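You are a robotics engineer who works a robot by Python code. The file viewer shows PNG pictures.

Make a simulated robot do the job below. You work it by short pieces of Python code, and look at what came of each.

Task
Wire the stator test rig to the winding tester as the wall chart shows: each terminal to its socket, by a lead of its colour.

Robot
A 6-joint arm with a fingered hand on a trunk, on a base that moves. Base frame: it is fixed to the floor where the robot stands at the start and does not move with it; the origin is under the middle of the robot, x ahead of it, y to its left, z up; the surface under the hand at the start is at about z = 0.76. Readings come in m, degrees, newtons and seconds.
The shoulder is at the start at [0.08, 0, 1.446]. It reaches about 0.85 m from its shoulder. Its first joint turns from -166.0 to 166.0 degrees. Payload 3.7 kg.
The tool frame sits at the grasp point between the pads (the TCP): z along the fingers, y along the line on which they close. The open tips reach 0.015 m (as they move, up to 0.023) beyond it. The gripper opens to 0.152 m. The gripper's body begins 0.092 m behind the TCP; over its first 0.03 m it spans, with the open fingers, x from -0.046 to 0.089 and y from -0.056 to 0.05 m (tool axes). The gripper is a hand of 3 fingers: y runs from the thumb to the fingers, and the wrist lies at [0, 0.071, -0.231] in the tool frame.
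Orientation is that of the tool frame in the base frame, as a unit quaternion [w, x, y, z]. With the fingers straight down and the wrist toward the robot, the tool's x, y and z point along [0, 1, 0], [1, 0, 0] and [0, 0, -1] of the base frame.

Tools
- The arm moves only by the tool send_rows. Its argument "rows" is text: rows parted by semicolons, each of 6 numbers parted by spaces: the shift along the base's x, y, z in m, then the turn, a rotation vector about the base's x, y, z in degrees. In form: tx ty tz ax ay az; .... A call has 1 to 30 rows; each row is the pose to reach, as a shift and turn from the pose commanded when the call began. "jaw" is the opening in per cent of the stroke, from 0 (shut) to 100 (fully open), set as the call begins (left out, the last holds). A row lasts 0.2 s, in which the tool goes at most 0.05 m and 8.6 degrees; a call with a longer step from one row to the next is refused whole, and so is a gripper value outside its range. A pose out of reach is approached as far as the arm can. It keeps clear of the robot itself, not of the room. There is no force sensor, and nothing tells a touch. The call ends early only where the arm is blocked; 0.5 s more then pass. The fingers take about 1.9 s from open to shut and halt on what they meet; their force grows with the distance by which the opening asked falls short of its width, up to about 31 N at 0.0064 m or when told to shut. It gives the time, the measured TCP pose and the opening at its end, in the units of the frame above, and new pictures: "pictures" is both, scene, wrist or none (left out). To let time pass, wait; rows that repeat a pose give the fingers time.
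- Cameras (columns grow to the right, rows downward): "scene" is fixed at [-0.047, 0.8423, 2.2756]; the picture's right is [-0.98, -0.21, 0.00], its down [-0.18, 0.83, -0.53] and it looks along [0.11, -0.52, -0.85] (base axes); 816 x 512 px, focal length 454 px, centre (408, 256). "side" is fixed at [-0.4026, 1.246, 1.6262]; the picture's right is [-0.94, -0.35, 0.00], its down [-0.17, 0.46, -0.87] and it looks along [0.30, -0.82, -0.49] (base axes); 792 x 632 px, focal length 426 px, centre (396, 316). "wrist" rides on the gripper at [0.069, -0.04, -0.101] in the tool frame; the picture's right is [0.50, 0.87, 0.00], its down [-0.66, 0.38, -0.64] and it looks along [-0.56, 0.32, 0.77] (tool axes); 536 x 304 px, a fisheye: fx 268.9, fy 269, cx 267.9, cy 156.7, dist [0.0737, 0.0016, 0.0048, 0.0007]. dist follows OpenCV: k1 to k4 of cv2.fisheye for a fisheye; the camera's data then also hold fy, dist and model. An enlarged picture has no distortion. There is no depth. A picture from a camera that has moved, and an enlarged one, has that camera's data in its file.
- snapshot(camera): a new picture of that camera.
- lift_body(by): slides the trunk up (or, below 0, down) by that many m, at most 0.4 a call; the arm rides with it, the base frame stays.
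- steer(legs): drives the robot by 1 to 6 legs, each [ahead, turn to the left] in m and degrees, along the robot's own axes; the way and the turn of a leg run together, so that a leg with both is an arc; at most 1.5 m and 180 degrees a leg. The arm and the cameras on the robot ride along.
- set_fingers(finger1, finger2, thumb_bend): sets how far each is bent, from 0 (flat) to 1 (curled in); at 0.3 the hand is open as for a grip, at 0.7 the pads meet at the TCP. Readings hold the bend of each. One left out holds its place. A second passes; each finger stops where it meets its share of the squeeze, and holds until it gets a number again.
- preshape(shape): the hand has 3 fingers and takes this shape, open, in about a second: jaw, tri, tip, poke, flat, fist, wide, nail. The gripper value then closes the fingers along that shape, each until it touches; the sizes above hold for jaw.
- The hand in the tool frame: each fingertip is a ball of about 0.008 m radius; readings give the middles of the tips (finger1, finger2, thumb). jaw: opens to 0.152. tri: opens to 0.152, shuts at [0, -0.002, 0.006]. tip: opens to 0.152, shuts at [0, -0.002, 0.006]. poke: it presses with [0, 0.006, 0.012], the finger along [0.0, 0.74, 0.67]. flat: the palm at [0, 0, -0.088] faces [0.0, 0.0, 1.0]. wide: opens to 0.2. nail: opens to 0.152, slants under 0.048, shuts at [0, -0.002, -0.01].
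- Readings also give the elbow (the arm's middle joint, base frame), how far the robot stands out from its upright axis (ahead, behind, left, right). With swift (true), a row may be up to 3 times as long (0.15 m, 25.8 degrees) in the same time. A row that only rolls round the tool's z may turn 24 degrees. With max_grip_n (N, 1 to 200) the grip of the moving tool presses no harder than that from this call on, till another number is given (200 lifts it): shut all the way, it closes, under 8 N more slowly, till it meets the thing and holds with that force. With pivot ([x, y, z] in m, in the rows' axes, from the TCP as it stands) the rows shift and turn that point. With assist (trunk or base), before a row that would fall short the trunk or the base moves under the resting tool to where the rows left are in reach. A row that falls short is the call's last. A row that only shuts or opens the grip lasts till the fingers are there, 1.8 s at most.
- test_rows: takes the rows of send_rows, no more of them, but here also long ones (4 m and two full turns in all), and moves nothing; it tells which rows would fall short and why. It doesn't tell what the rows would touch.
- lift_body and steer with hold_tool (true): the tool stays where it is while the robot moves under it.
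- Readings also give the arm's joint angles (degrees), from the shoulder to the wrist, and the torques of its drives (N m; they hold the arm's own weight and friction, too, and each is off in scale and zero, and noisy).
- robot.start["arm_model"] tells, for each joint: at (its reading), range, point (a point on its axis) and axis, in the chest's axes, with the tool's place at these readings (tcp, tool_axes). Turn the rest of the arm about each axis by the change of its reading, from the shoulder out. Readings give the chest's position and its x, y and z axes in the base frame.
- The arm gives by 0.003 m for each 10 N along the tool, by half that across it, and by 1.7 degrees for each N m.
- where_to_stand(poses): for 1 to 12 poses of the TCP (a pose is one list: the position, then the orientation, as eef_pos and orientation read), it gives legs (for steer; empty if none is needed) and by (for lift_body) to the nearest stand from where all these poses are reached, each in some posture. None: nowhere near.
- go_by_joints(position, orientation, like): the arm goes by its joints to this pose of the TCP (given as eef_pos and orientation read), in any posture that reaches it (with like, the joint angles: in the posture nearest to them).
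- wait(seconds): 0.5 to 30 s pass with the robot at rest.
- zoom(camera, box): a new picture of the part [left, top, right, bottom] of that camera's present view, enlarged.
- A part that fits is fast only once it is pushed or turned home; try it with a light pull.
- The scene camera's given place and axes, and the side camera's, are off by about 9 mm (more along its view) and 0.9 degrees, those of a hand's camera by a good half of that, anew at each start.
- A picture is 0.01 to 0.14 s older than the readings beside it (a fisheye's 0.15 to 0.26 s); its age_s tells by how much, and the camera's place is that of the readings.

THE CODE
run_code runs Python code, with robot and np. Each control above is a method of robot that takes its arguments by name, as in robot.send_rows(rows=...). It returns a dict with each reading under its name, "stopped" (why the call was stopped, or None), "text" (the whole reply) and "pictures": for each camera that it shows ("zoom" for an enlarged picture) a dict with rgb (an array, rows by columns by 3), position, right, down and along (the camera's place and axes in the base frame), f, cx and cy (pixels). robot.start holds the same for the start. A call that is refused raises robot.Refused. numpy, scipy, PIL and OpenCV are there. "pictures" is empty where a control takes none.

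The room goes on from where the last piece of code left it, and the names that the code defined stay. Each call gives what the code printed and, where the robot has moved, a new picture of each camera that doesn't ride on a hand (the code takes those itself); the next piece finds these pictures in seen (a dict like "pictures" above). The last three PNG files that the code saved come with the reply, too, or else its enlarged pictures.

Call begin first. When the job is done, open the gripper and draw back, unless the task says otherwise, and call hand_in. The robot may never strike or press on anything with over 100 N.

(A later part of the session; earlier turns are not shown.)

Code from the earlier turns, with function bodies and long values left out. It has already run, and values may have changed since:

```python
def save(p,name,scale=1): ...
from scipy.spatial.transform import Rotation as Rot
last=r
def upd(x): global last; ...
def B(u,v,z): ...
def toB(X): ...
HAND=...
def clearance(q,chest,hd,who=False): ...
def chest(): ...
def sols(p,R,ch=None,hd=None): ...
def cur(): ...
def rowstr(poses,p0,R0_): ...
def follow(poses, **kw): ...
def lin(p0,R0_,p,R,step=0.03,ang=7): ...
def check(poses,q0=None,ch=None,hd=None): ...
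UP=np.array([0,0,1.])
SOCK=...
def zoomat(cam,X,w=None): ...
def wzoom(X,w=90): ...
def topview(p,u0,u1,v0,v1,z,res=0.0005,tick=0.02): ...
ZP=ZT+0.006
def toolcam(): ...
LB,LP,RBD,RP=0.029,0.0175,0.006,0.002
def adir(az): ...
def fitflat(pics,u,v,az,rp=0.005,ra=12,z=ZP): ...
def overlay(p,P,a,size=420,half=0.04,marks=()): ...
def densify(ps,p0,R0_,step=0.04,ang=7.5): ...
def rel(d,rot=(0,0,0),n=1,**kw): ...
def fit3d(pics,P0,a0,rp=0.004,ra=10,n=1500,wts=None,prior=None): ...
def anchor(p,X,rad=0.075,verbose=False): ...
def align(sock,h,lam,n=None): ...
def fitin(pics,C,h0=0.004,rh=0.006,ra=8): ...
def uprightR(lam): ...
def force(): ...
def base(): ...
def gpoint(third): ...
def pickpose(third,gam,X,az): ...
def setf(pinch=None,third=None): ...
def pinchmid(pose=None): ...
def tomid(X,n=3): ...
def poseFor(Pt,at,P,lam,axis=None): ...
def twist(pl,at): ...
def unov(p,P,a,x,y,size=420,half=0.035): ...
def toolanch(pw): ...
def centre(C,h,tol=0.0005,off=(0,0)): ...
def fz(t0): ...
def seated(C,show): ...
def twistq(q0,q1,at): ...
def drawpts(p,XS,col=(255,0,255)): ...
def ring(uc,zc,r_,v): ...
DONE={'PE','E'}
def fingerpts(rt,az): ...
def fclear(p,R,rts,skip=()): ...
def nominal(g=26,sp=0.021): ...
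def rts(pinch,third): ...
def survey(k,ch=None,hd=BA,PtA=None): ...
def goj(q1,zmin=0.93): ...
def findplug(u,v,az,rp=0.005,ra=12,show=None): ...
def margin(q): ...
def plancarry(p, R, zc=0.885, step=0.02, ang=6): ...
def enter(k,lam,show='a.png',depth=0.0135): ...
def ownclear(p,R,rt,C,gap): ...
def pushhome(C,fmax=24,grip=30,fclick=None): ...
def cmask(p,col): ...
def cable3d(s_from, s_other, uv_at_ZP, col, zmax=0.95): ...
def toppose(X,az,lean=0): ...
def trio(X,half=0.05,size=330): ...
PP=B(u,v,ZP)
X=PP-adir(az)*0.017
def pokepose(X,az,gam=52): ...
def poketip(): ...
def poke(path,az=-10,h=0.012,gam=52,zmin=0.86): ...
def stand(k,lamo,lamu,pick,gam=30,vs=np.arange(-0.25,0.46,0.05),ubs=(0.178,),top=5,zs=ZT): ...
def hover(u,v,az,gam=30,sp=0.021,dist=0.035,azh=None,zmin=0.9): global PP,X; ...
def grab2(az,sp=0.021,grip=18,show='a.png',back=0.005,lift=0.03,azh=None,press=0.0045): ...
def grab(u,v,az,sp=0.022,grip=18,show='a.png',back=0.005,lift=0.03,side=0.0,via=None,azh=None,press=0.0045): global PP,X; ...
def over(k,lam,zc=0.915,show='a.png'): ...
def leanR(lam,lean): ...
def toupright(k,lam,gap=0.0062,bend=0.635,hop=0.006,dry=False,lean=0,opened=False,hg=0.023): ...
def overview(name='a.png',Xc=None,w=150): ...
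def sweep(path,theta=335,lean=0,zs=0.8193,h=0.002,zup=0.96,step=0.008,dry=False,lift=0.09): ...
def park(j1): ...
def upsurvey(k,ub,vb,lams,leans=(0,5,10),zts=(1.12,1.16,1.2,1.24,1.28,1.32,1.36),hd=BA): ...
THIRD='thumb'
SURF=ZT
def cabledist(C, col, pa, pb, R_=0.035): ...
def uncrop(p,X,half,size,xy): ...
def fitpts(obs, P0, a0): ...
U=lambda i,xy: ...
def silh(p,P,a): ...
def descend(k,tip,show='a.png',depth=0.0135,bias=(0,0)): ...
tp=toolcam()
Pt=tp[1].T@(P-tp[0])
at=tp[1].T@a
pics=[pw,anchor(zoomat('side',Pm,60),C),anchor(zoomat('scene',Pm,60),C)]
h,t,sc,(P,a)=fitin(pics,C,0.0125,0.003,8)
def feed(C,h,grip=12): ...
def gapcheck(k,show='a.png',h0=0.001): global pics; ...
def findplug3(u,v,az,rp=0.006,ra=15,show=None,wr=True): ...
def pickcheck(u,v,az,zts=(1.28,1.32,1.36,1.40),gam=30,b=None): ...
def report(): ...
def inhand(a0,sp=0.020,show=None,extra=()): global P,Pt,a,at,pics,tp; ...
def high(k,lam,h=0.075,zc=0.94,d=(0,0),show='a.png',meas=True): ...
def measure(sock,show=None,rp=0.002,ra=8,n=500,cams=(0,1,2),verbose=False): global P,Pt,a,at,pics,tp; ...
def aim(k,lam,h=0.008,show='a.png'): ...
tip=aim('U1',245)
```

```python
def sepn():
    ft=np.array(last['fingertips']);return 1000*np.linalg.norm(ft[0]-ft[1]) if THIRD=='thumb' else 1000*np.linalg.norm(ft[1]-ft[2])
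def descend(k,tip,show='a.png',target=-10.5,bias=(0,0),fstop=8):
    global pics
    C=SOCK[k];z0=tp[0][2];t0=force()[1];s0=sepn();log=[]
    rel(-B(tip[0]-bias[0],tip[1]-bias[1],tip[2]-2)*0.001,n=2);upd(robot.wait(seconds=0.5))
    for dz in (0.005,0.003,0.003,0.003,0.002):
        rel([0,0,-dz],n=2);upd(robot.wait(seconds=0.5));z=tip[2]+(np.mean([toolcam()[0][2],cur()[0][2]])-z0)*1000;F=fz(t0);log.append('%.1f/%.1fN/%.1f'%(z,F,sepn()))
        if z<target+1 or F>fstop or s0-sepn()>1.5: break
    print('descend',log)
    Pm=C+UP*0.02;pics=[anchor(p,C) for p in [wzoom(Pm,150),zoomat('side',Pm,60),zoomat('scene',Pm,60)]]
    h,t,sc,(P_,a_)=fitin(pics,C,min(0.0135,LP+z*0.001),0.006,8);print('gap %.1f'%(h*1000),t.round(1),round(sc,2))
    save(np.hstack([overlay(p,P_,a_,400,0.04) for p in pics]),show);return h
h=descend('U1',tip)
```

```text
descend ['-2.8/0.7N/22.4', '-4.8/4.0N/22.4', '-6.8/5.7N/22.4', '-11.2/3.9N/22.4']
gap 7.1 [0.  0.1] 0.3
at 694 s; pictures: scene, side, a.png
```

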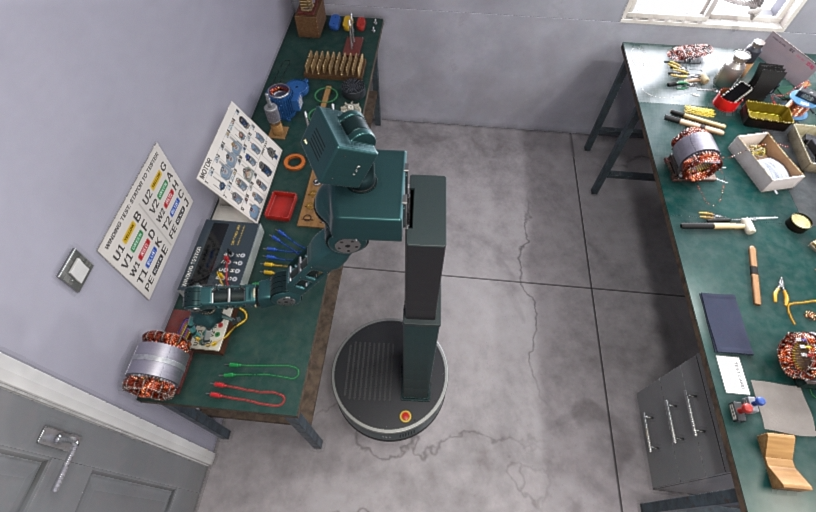

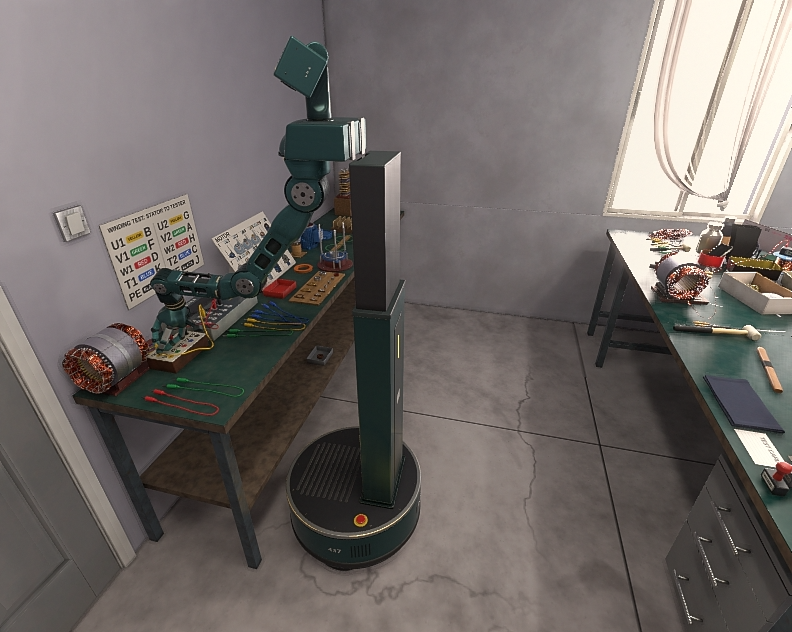

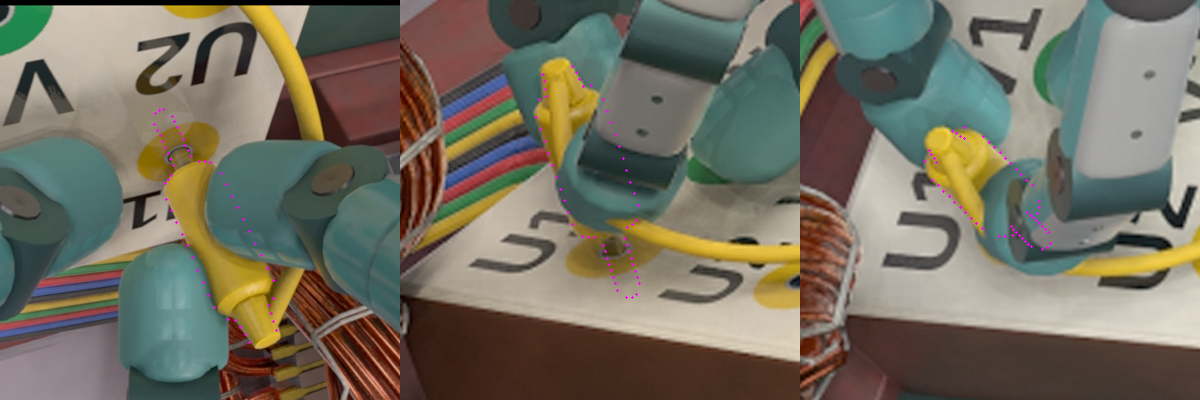

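```python
C=SOCK['U1']
rel([0,0,0.002]);setf(0.635,0.635);upd(robot.wait(seconds=0.5));rel([0,0,0.012],n=2);upd(robot.wait(seconds=0.5))
save(trio(C+UP*0.025,0.045,420),'a.png')
for lam in (335,345):
  for hop in (0.02,0.035,0.045,0.055): print(lam,hop,end=' ');toupright('U1',lam,gap=0.007,hop=hop,dry=True)
```

```text
335 0.02 upright True 14.6 (-9.7, 'winding') 11.0
335 0.035 upright True 11.8 (-5.0, 'winding') 11.0
335 0.045 upright True 9.9 (-0.4, 'winding') 11.0
335 0.055 upright True 8.1 (5.2, 'winding') 11.0
345 0.02 upright True 14.6 (-9.2, 'winding') 11.0
345 0.035 upright True 11.9 (-4.2, 'winding') 11.0
345 0.045 upright True 10.0 (0.6, 'winding') 11.0
345 0.055 upright True 8.1 (6.2, 'winding') 11.0
at 698 s; pictures: scene, side, a.png
```

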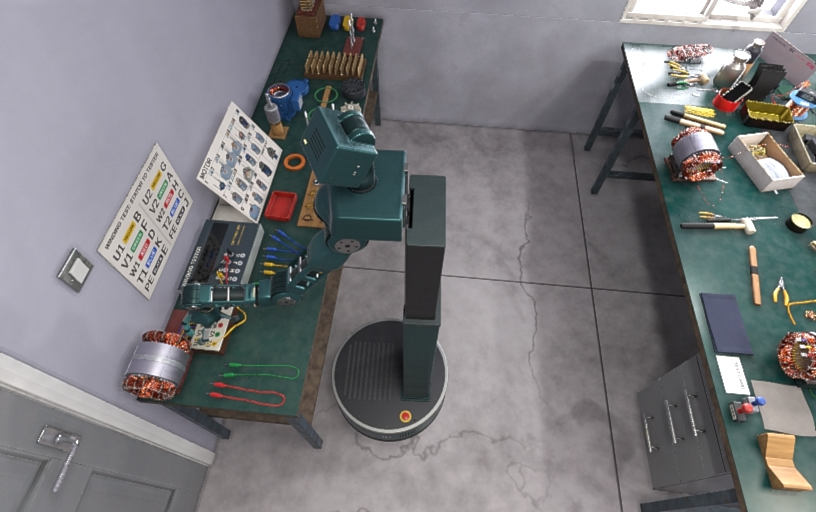

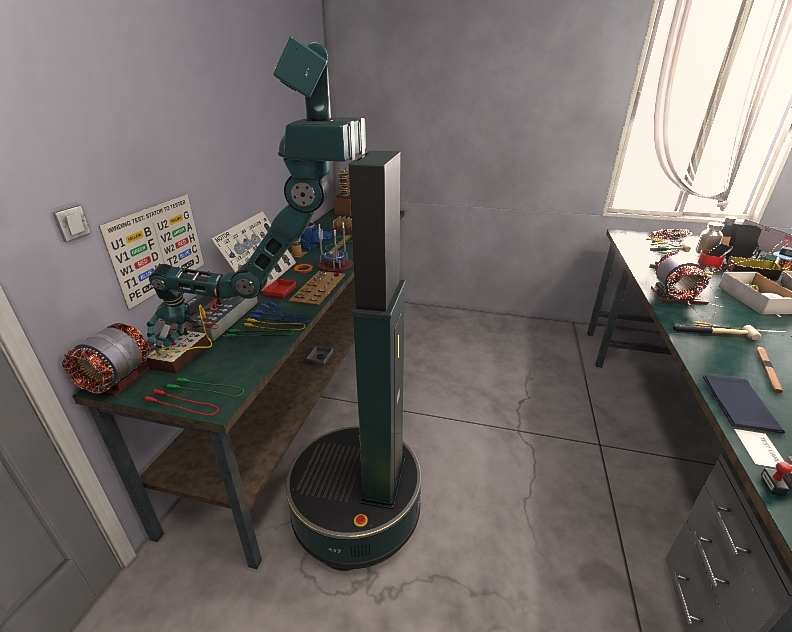

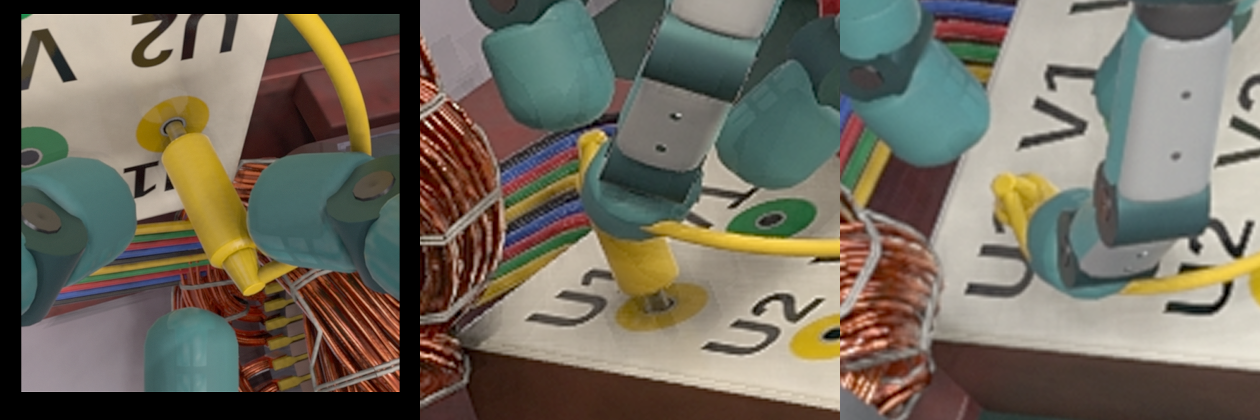

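```python
def hopover(k,lam,gap=0.0062,hop=0.03,dry=False,lean=0,hg=0.023):
    C=SOCK[k];g=np.array([0,0,0.006]);rt=[0.0225]*3
    p0,R0_=toolcam();R=leanR(lam,lean);G0=p0+R0_@g;G1=C+UP*(gap+hg);rv=Rot.from_matrix(R@R0_.T).as_rotvec();n=max(6,int(np.degrees(np.linalg.norm(rv))/5));ps=[]
    up=max(0,G1[2]+hop-G0[2]);ps.append((p0+UP*up,R0_));G0=G0+UP*up
    for i in range(1,n+1):
        t=i/n;Ri=Rot.from_rotvec(rv*t).as_matrix()@R0_;G=G0+(G1+UP*hop-G0)*min(1,t*2.5);ps.append((G-Ri@g,Ri))
    ps=densify(ps,p0,R0_,0.015,6)
    ck=check(ps);fc=min(fclear(p,Ri,rt,[k]) for p,Ri in ps);oc=min(ownclear(p,Ri,rt,C,gap) for p,Ri in ps);print('hop',ck['ok'],ck.get('margin'),fc,oc)
    if dry: return
    if not ck['ok'] or fc[0]<-1.5 or oc<-1.5: raise Exception('hop refused')
    upd(robot.send_rows(rows=rowstr(ps,p0,R0_)));upd(robot.wait(seconds=0.5))
hopover('U1',340,0.007,0.06)
save(trio(C+UP*0.03,0.06,420),'a.png')
```

```text
hop True 7.3 (8.3, 'winding') 13.0
at 704 s; pictures: scene, side, a.png
```

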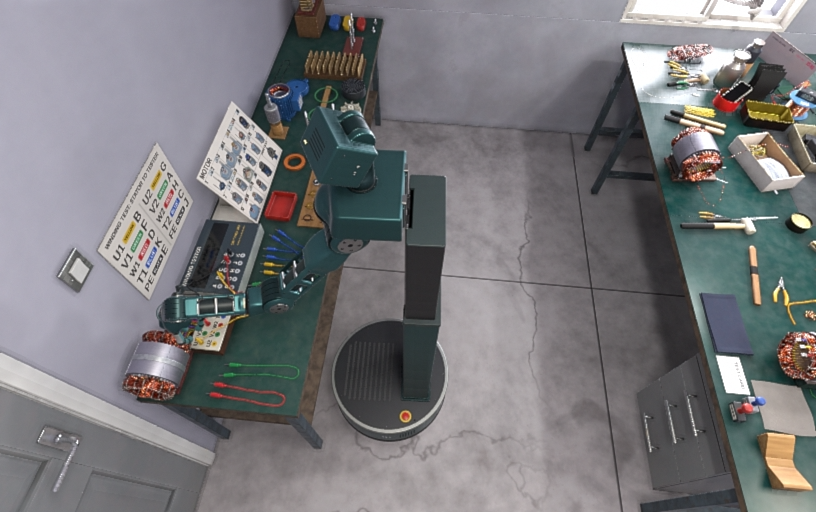

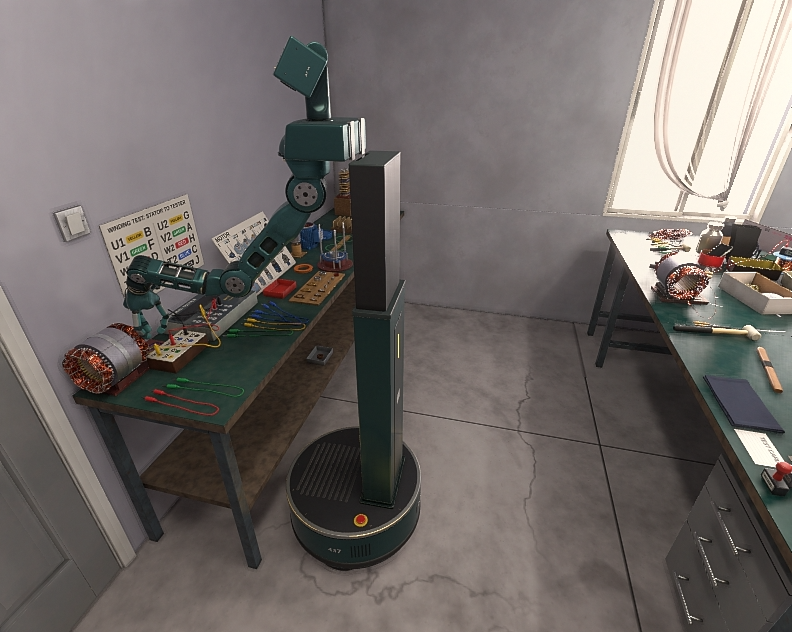

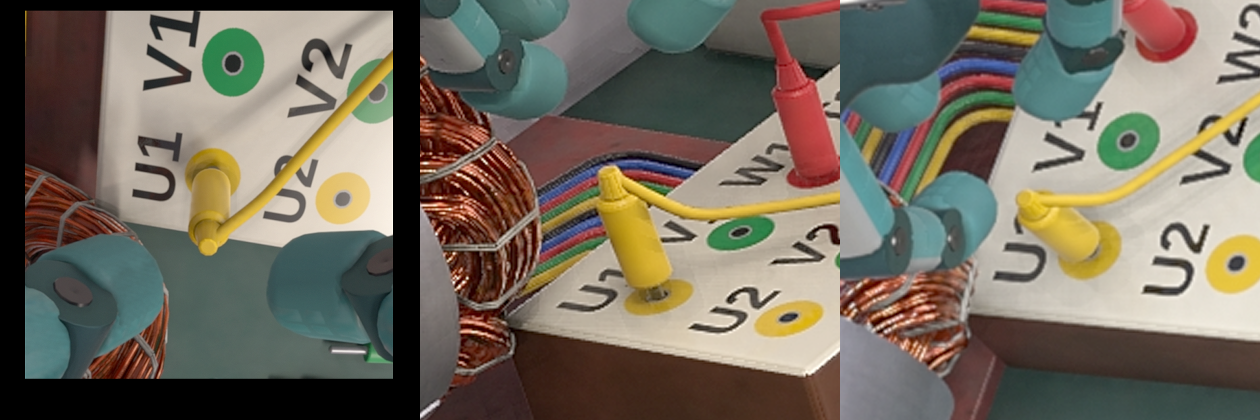

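```python
hopover('U1',356,0.007,0.05)
def settle(k,lam,gap=0.0062,lean=0,hg=0.023,show='a.png',dry=False):
    global pics
    C=SOCK[k];g=np.array([0,0,0.006]);rt=[0.0225]*3;p0,R0_=toolcam();R=leanR(lam,lean);G1=C+UP*(gap+hg)
    ps=lin(p0,R0_,G1-R@g,R,0.01,5);ck=check(ps+[(G1-R@g-UP*0.025,R)]);fc=min(fclear(p,Ri,rt,[k]) for p,Ri in ps);print('settle',ck['ok'],ck.get('margin'),fc,fclear(G1-R@g-UP*gap,R,[0.013]*3,[k]))
    if dry: return
    if not ck['ok'] or fc[0]<-1.5: raise Exception('settle refused')
    upd(robot.send_rows(rows=rowstr(ps,p0,R0_)));o=toB(-R@g);pw=centre(C,gap+hg+o[2],off=o[:2])
    pics=[pw,zoomat('side',G1),zoomat('scene',G1)];save(np.hstack([overlay(p,C+UP*gap,-UP,400,0.045) for p in pics]),show)
settle('U1',356,0.007)
```

```text
hop True 14.3 (7.6, 'winding') 38.7
settle False 14.7 (7.5, 'winding') (7.0, 'winding')
Traceback (most recent call last):
  File "code134", line 10, in <module>
    settle('U1',356,0.007)
    ~~~~~~^^^^^^^^^^^^^^^^
  File "code134", line 7, in settle
    if not ck['ok'] or fc[0]<-1.5: raise Exception('settle refused')
                                   ^^^^^^^^^^^^^^^^^^^^^^^^^^^^^^^^^
Exception: settle refused
at 706 s; pictures: scene, side
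```

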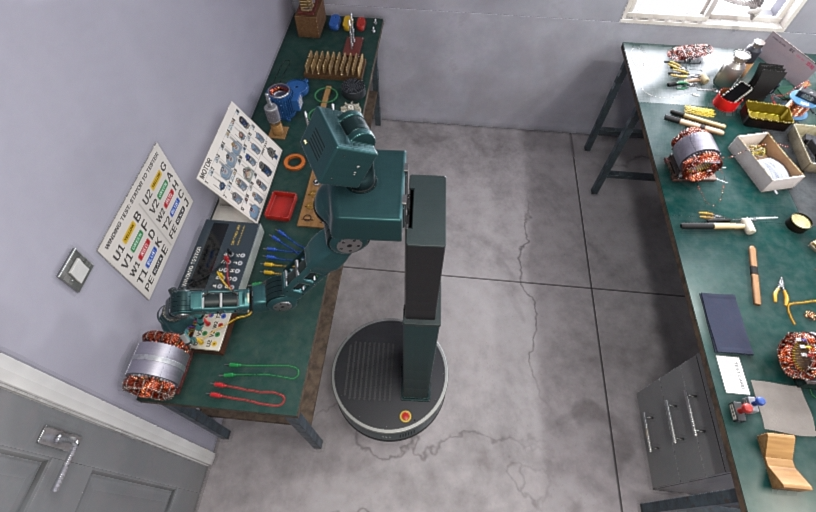

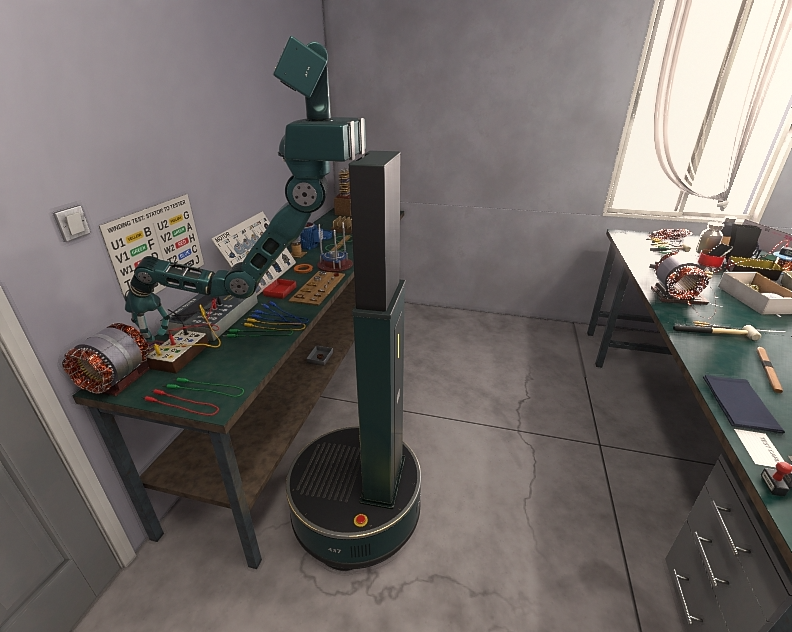

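```python
def settle(k,lam,gap=0.0062,lean=0,hg=0.023,show='a.png',dry=False):
    global pics
    C=SOCK[k];g=np.array([0,0,0.006]);rt=[0.0225]*3;p0,R0_=toolcam();R=leanR(lam,lean);G1=C+UP*(gap+hg)
    ps=lin(p0,R0_,G1-R@g,R,0.01,5);ck=check(ps);ck2=check(ps+[(G1-R@g-UP*0.025,R)]);fc=min(fclear(p,Ri,rt,[k]) for p,Ri in ps);print('settle',ck['ok'],ck.get('clear'),ck2.get('margin'),ck2.get('clear'),fc,fclear(G1-R@g-UP*gap,R,[0.013]*3,[k]))
    if dry: return
    if not ck['ok'] or ck2.get('margin',0)<1 or fc[0]<-1.5: raise Exception('settle refused')
    upd(robot.send_rows(rows=rowstr(ps,p0,R0_)));o=toB(-R@g);pw=centre(C,gap+hg+o[2],off=o[:2])
    pics=[pw,zoomat('side',G1),zoomat('scene',G1)];save(np.hstack([overlay(p,C+UP*gap,-UP,400,0.045) for p in pics]),show)
print(HAND)
settle('U1',356,0.007)
```

```text
[((0, 0, -0.115), 0.052), ((0.075, -0.043, -0.11), 0.02), ((0, 0.015, -0.165), 0.042), ((0, 0.045, -0.2), 0.04), ((0, 0.071, -0.231), 0.04)]
settle True (0.01636135817005526, 'stator2', 0) 14.7 (0.0010433494742751667, 'stator', 0) (7.5, 'winding') (7.0, 'winding')
centre [ 0.2 -0.   0.2] 2
at 710 s; pictures: scene, side, a.png
```

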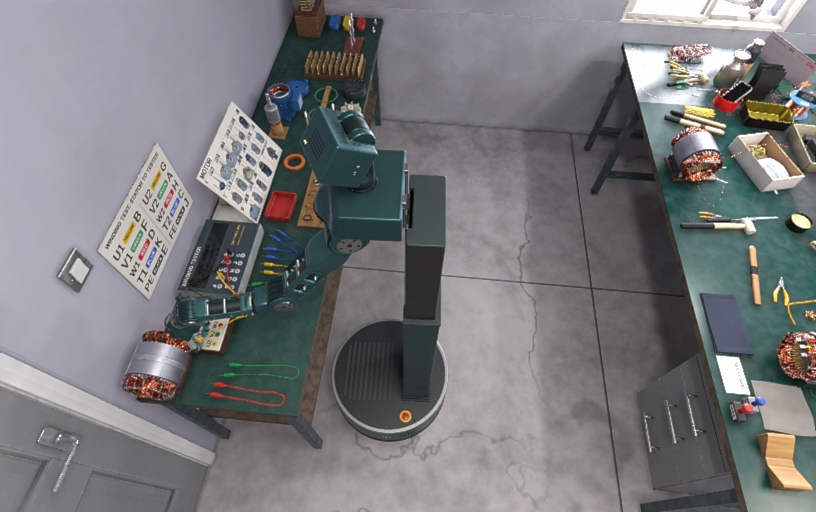

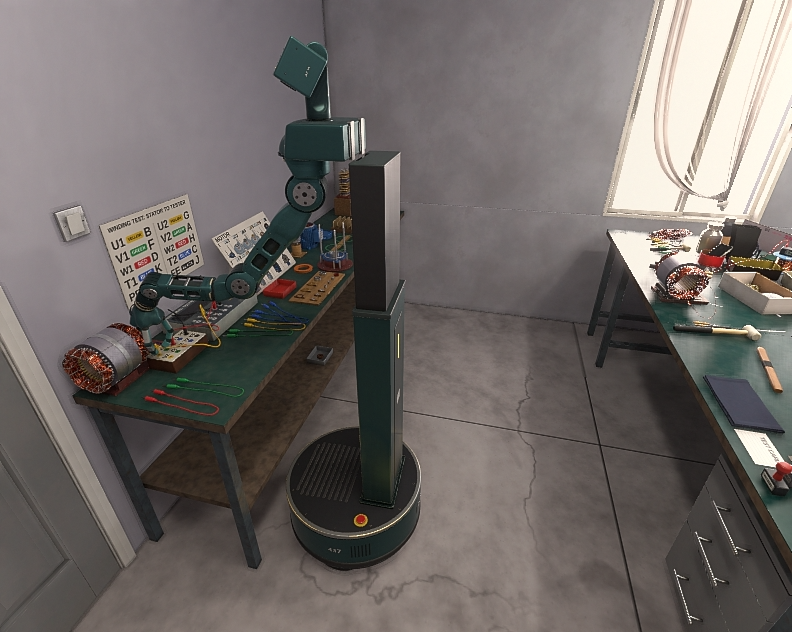

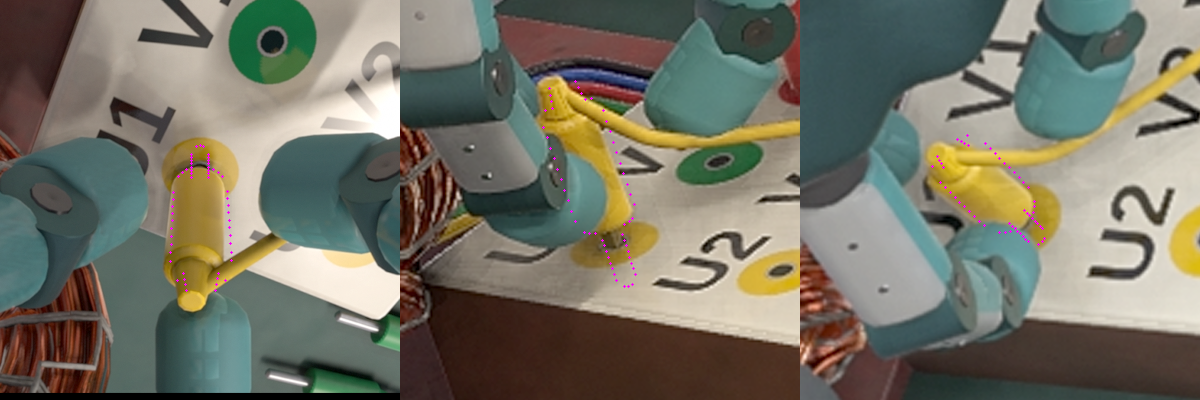

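```python
def finish(k,h=0.007,lift=0.03,jaw=18):
    C=SOCK[k]
    if h>0.0085: feed(C,h);rel([0,0,0.001])
    else: rel([0,0,0],jaw=0,max_grip_n=12);upd(robot.wait(seconds=0.5))
    pushhome(C,24,fclick=6.5)
    rel([0,0,0],jaw=jaw);upd(robot.wait(seconds=0.5));rel([0,0,lift],n=3);return gapcheck(k)
finish('U1',0.007,jaw=17)
```

```text
grip [0.7, 0.67, 0.69] 0.0051
4:6N/-0.1 8:14N/-0.8 12:18N/-1.2 15:24N/-1.7 18:29N/-2.1 21:26N/-8.0 lat [ 2.1 -0.4]
drop 6.7, unloaded F 4.7 z -7.5
U1 gap 1.1 [ 0.5 -0.9] 0.26
at 722 s; pictures: scene, side, a.png
```

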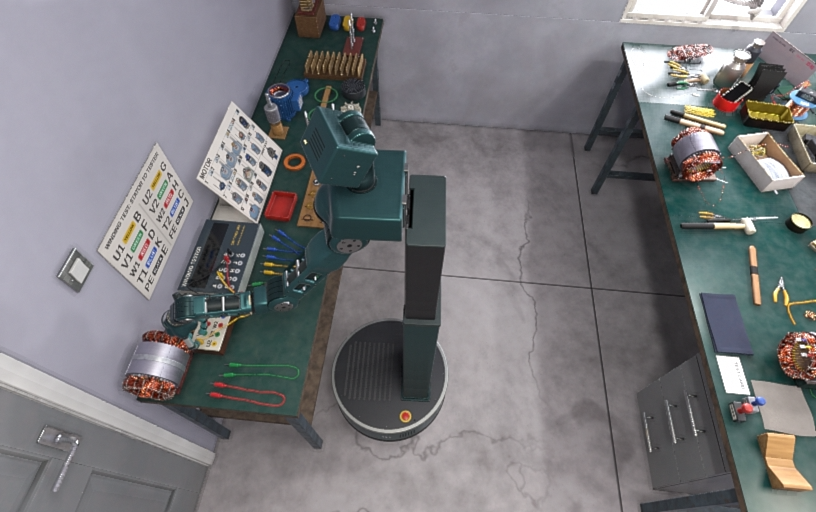

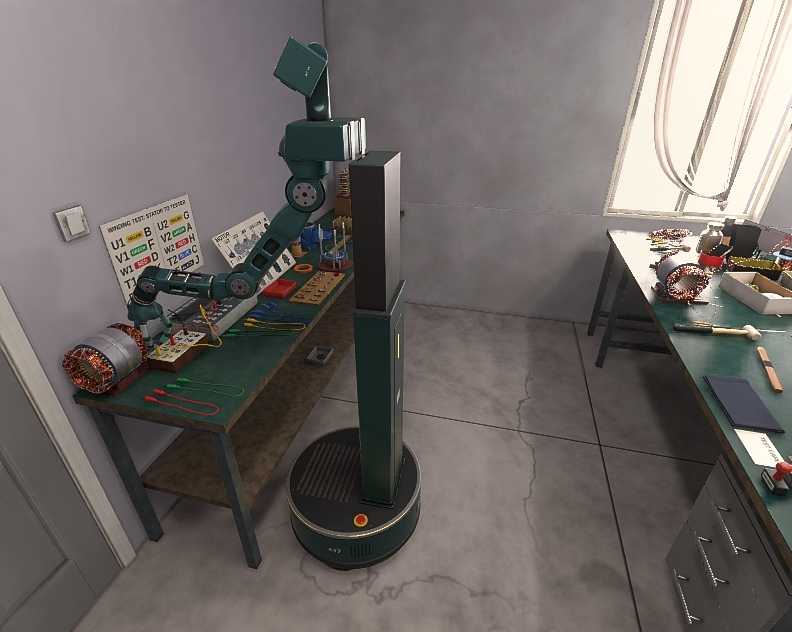

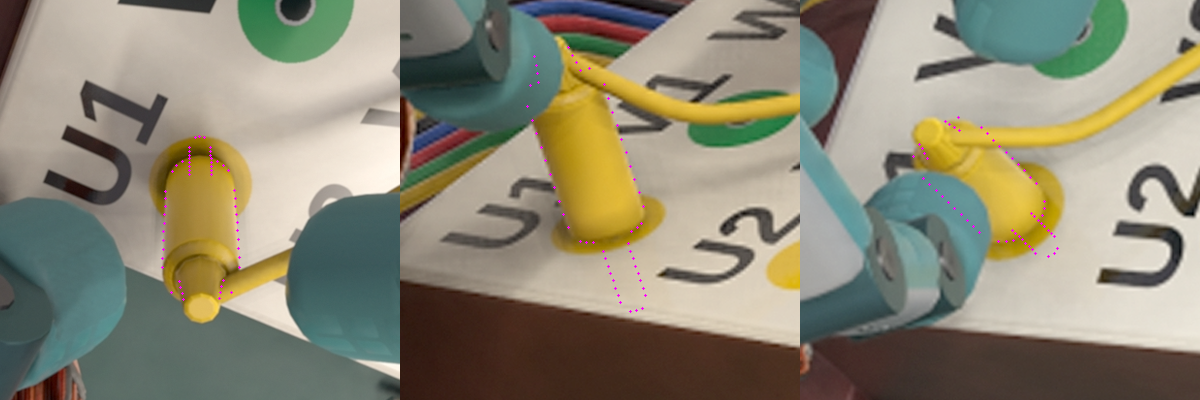

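```python
DONE.add('U1')
rel([0,0,0.03],n=3);rel(B(-0.04,-0.01,0.02),n=3);upd(robot.wait(seconds=0.5));park(-50)
s1,s2=overview('a.png',B(0.75,0.17,0.83),150)
save(topview(zoomat('scene',B(0.66,0.17,0.77),300),0.45,0.88,-0.2,0.52,ZP,0.0006),'b.png')
```

```text
at 728 s; pictures: scene, side, a.png, b.png
```

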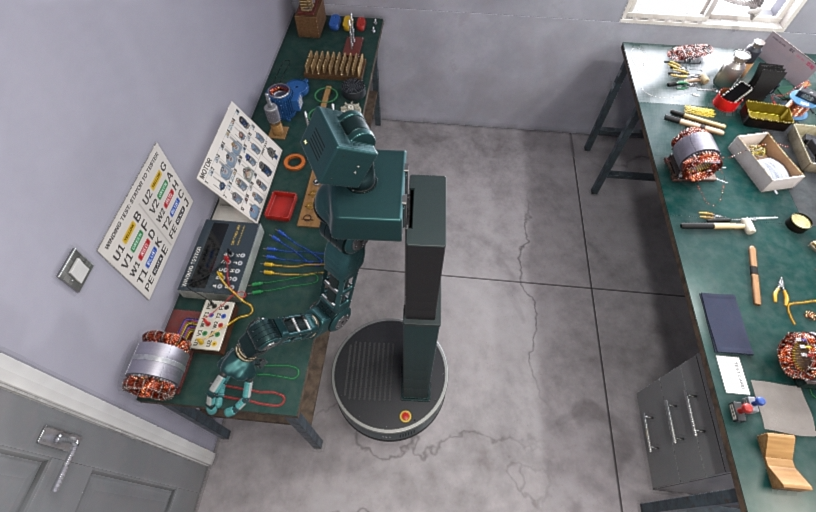

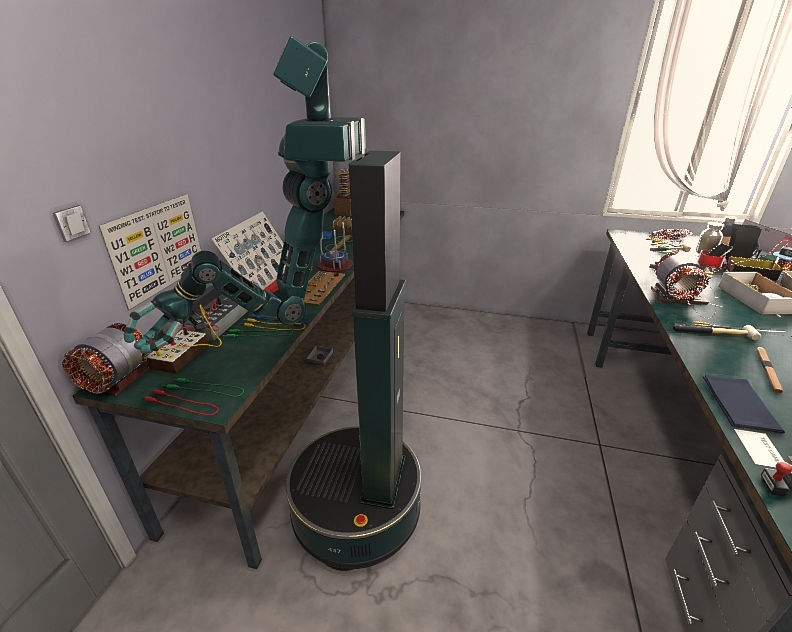

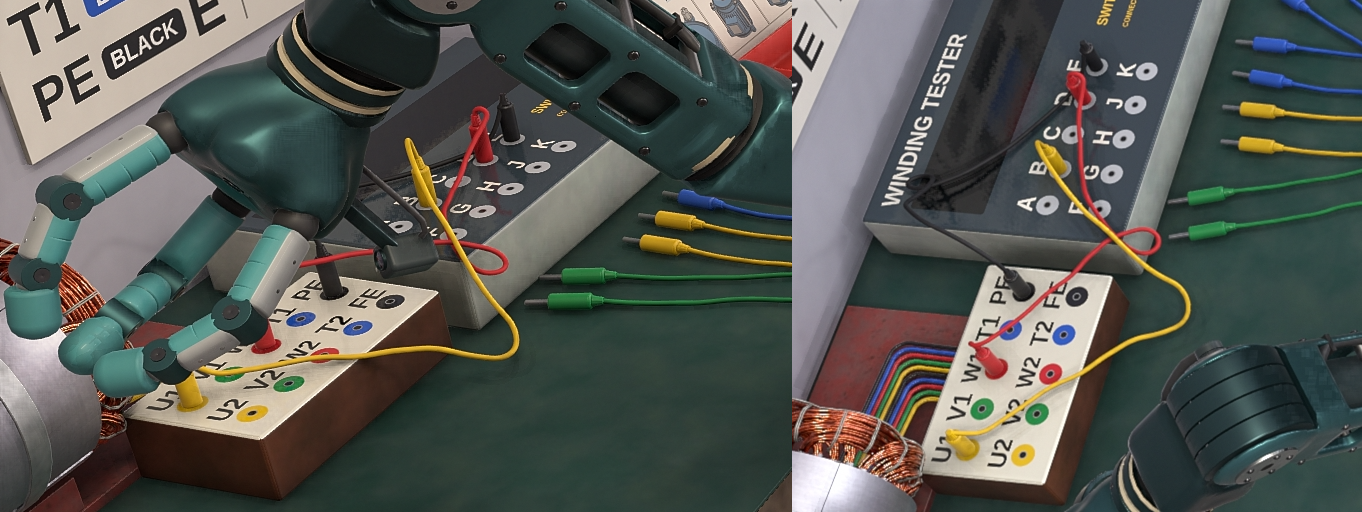

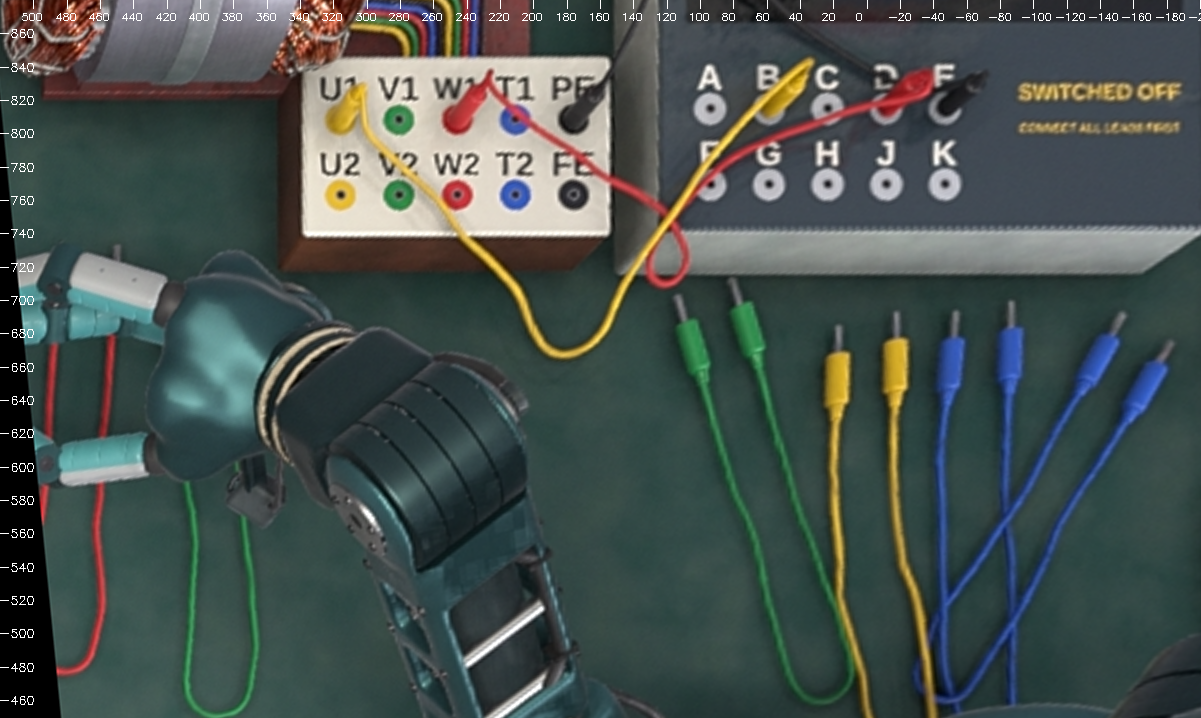

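```python
def survey2(k,lams=range(220,331,10),ch=None,hd=None,PtA=None,done=()):
    if ch is None: ch,hd=chest()
    Pn,an=PtA or nominal(29,0.02);D0=set(DONE);DONE.update(done)
    f=lambda q:'-' if not q else '%d'%max(margin(x) for x in q)
    out=[]
    for lam in lams:
        p,R=poseFor(Pn,an,SOCK[k]+UP*0.0065,lam);R2=uprightR(lam);p2=SOCK[k]+UP*0.0355
        print(k,lam,'obl',fclear(p,R,rts(0.013,0.02),[k]),fclear(p+UP*0.002,R,rts(0.0215,0.0215),[k]),f(sols(p,R,ch,hd)),f(sols(p+UP*0.05,R,ch,hd)),'| up',fclear(p2,R2,[0.0225]*3,[k]),fclear(p2-UP*0.007,R2,[0.013]*3,[k]),f(sols(p2-UP*0.02,R2,ch,hd)),f(sols(p2+UP*0.05,R2,ch,hd)))
    DONE.clear();DONE.update(D0)
survey2('V1',list(range(220,251,5))+[290,300,310,320,350,360]);survey2('F',range(230,311,10))
```

```text
V1 220 obl (2.3, 'W1') (5.2, 'W1') 11 0 | up (-7.3, 'U1') (-2.1, 'U1') - -
V1 225 obl (3.6, 'W1') (5.6, 'rig') 12 1 | up (-5.5, 'U1') (-0.9, 'U1') - -
V1 230 obl (4.3, 'rig') (5.6, 'rig') 13 3 | up (-3.5, 'U1') (0.3, 'U1') - -
V1 235 obl (4.3, 'W1') (4.7, 'W1') 15 4 | up (-1.2, 'U1') (1.7, 'U1') - -
V1 240 obl (1.5, 'W1') (1.8, 'W1') 17 6 | up (1.1, 'U1') (3.3, 'U1') - -
V1 245 obl (-1.4, 'W1') (-1.1, 'W1') 19 8 | up (-1.2, 'W1') (1.8, 'W1') - -
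V1 250 obl (-4.3, 'W1') (-4.0, 'W1') 21 10 | up (-3.4, 'W1') (0.4, 'W1') - -
V1 290 obl (-4.4, 'W1') (-4.1, 'W1') - 13 | up (-3.5, 'W1') (0.3, 'W1') - 22
V1 300 obl (1.4, 'W1') (1.7, 'W1') - - | up (-4.2, 'winding') (-0.4, 'winding') 11 26
V1 310 obl (4.3, 'rig') (5.6, 'rig') - - | up (-3.4, 'U1') (-1.4, 'winding') 21 30
V1 320 obl (2.4, 'W1') (5.3, 'W1') - - | up (-7.3, 'U1') (-2.1, 'U1') 28 34
V1 350 obl (1.4, 'W1') (-3.5, 'W1') - - | up (-3.5, 'U1') (0.3, 'U1') 21 16
V1 360 obl (0.8, 'winding') (-3.1, 'W1') - - | up (1.1, 'U1') (3.3, 'U1') 8 5
F 230 obl (4.3, 'tester') (5.6, 'tester') 9 0 | up (17.7, 'B') (13.6, 'tester') 3 -
F 240 obl (4.3, 'tester') (5.6, 'tester') 13 3 | up (20.6, 'tester') (13.6, 'tester') 13 -
F 250 obl (4.3, 'tester') (5.6, 'tester') 17 7 | up (20.6, 'tester') (13.6, 'tester') 16 3
F 260 obl (4.3, 'tester') (5.6, 'tester') 21 10 | up (20.6, 'tester') (13.6, 'tester') 19 7
F 270 obl (4.3, 'tester') (5.6, 'tester') 25 14 | up (20.6, 'tester') (13.6, 'tester') 23 12
F 280 obl (4.3, 'tester') (5.6, 'tester') 27 18 | up (20.6, 'tester') (13.6, 'tester') 28 17
F 290 obl (4.3, 'tester') (5.6, 'tester') 21 22 | up (19.5, 'B') (13.6, 'tester') 33 21
F 300 obl (4.3, 'tester') (5.6, 'tester') 14 26 | up (15.8, 'B') (13.6, 'tester') 38 26
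F 310 obl (-3.8, 'B') (-3.5, 'B') 5 25 | up (13.2, 'B') (13.6, 'tester') 42 30
at 728 s; pictures: none, as the robot has not moved
```

```python
def upsurvey(k,ub,vb,lams,leans=(0,5,10),zts=(1.16,1.2,1.24,1.28,1.32,1.36,1.4),hd=None,ro=0.0205):
    g=np.array([0,0,0.006]);hd=chest()[1] if hd is None else hd
    for lam in lams:
        for lean in leans:
            R=leanR(lam,lean);p=SOCK[k]+UP*0.029-R@g;row=[]
            for zt in zts:
                ch=B(ub,vb,zt);ms=[]
                for dz in (-0.025,0.05):
                    c=[q for q in sols(p+UP*dz,R,ch,hd) if q[5]<0]
                    ms.append(margin(c[0]) if c else -1)
                c=[q for q in sols(p,R,ch,hd) if q[5]<0]
                row.append('%.2f:%d%s'%(zt,min(ms),'' if not c or clearance(c[0],ch,hd)>0.005 else '!') if min(ms)>0 else '')
            print(k,lam,lean,fclear(p,R,[ro]*3,[k]),fclear(p-UP*0.007,R,[0.013]*3,[k]),' '.join(r for r in row if r))
ub,vb,_=base()
upsurvey('V1',ub,vb,(240,),(0,8,15));upsurvey('V1',ub,vb,(300,305),(0,6,12));upsurvey('V1',ub,vb,(357,360),(0,-6))
p,R=SOCK['V1']+UP*0.035,uprightR(360);print(sols(p,R))
```

```text
V1 240 0 (1.4, 'U1') (3.2, 'U1') 
V1 240 8 (1.3, 'W1') (2.3, 'W1') 
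V1 240 15 (1.2, 'W1') (1.7, 'W1') 
V1 300 0 (-3.4, 'winding') (-0.4, 'winding') 1.16:2 1.20:6 1.24:10 1.28:16 1.32:21
V1 300 6 (0.9, 'winding') (2.5, 'W1') 1.16:0 1.20:5 1.24:9 1.28:15 1.32:20
V1 300 12 (1.1, 'W1') (1.8, 'W1') 1.20:4 1.24:9 1.28:14 1.32:16
V1 305 0 (-3.9, 'winding') (-1.8, 'winding') 1.16:4 1.20:8 1.24:12 1.28:18 1.32:23 1.36:6
V1 305 6 (-0.9, 'winding') (1.8, 'winding') 1.16:2 1.20:6 1.24:11 1.28:17 1.32:22
V1 305 12 (0.3, 'U1') (3.8, 'U1') 1.16:1 1.20:5 1.24:11 1.28:16 1.32:17
V1 357 0 (0.2, 'U1') (2.2, 'U1') 1.16:2 1.20:3 1.24:5 1.28:6 1.32:7 1.36:9 1.40:11
V1 357 -6 (0.2, 'U1') (2.6, 'U1') 1.16:2 1.20:4 1.24:5 1.28:6 1.32:8 1.36:10 1.40:13
V1 360 0 (1.4, 'U1') (3.2, 'U1') 1.16:0 1.20:1 1.24:2 1.28:3 1.32:4 1.36:5 1.40:7
V1 360 -6 (1.5, 'U1') (3.6, 'U1') 1.16:0 1.20:1 1.24:2 1.28:3 1.32:5 1.36:6 1.40:8
[array([ -10.0943,   31.1494,    0.    ,   65.8248,   -9.7212,  -58.0605, -164.8844])]
at 728 s; pictures: none, as the robot has not moved
```

```python
def pick(u,v,az,side=0.0,zmin=0.9,sp=0.022,grip=26,press=0.0058,back=0.0,find=True,gam=30):
    setf(0.56,0.56);setf(0.648,0.6)
    if find: u,v,az=findplug(u,v,az)
    hover(u,v,az,gam,zmin=zmin)
    return grab(u,v,az,sp=sp,grip=grip,side=side,press=press,back=back)
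pickcheck(0.6864,0.3835,4.3,zts=(1.35,))
off=pick(0.6864,0.3835,4.3,side=-0.001,find=False)
```

```text
1.35 [[([-42, 2, 0, 54, -132, -58, -39], 27, 0.027)], [([-42, -5, 0, 77, -122, -48, -56], 20, 0.087), ([-42, -5, 0, 77, 58, 48, 124], 7, 0.087)]]
hover q [-42.5, -2.0, 0.0, 66.2, -126.5, -53.7, -47.1]
at [-0.2 -2.5  2.7]
down [ 0.2 -1.8 -1. ]
[0.65, 0.7, 0.6] [ 0.9 -4.8  1. ]
[0.68, 0.71, 0.6] [[0.011, 0.0054, 0.0056], [-0.0052, 0.0025, 0.0054], [0.0, -0.0278, 0.0055]]
inhand sc 0.12 gamma 11.8 yaw -1.7 sp 22.3 off 3.4 side 0.1
at 746 s; pictures: scene, side, a.png
```

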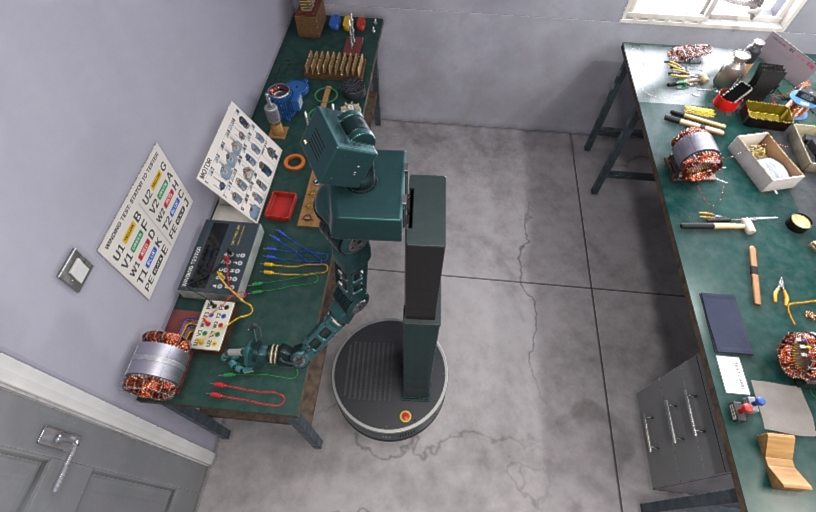

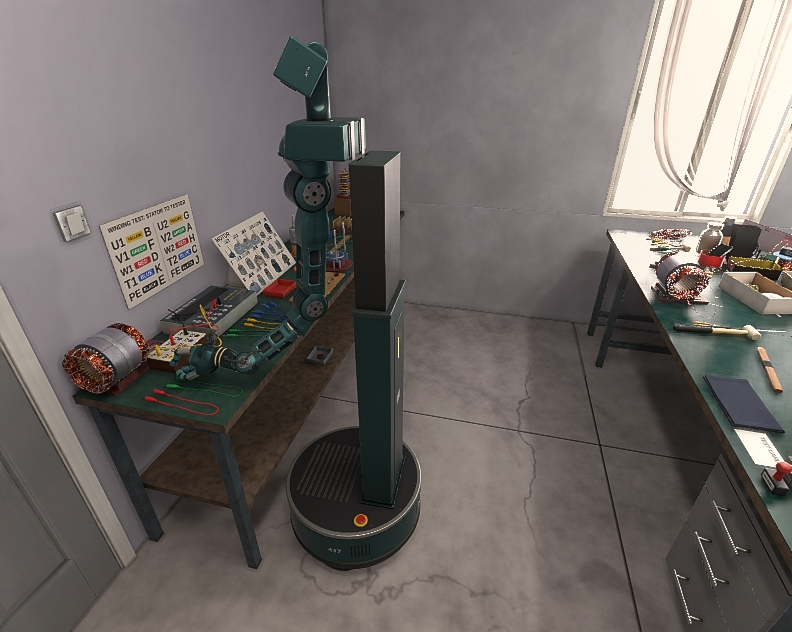

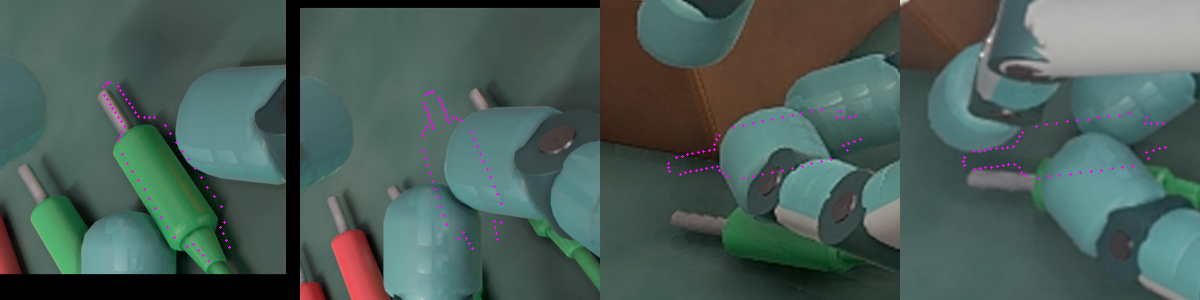

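```python
def grab(u,v,az,sp=0.022,grip=26,show='a.png',back=0.0,lift=0.03,side=0.0,via=None,azh=None,press=0.0058):
    global X,PP
    def aimpt(): 
        global X,PP
        PP=B(u,v,SURF+0.006);X=PP-adir(az)*sp;X[2]=SURF+0.0105
    aimpt();Y=X+adir(az+90)*side
    tomid(Y+UP*0.014+(0 if via is None else via));tomid(Y+UP*0.006,2);upd(robot.wait(seconds=0.5))
    r_=fitflat([wzoom(PP-adir(az)*0.01,130)],u,v,az,0.003,6,z=SURF+0.006);print('wrist fit',np.round(r_,4))
    if r_[3]>0.4: u,v=r_[:2];az=r_[2];aimpt();Y=X+adir(az+90)*side
    tomid(Y+UP*0.002,2);upd(robot.wait(seconds=0.5));e=X-np.mean([pinchmid(),pinchmid(cur())],0);print('at',(toB(-e)*1000).round(1))
    if e[2]<-0.0045:
        upd(robot.wait(seconds=1));e=X-np.mean([pinchmid(),pinchmid(cur())],0)
    if e[2]<-0.0045:
        rel(UP*0.006);save(np.hstack([overlay(p,PP,adir(az),400,0.05) for p in [wzoom(PP,130),zoomat('side',X),zoomat('scene',X)]]),show);raise Exception('stopped high')
    return grab2(az,sp,grip,show,back,lift,azh,press)
setf(0.56,0.56);setf(0.648,0.6);rel(UP*0.03,n=2);upd(robot.wait(seconds=0.5))
save(trio(B(0.68,0.38,ZP),0.06,400),'b.png')
u,v,az=findplug3(0.686,0.378,4,0.01,15,'a.png',wr=False)
```

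```text
plug [0.6925 0.3783 0.9856 0.4989]
at 750 s; pictures: scene, side, b.png, a.png
```

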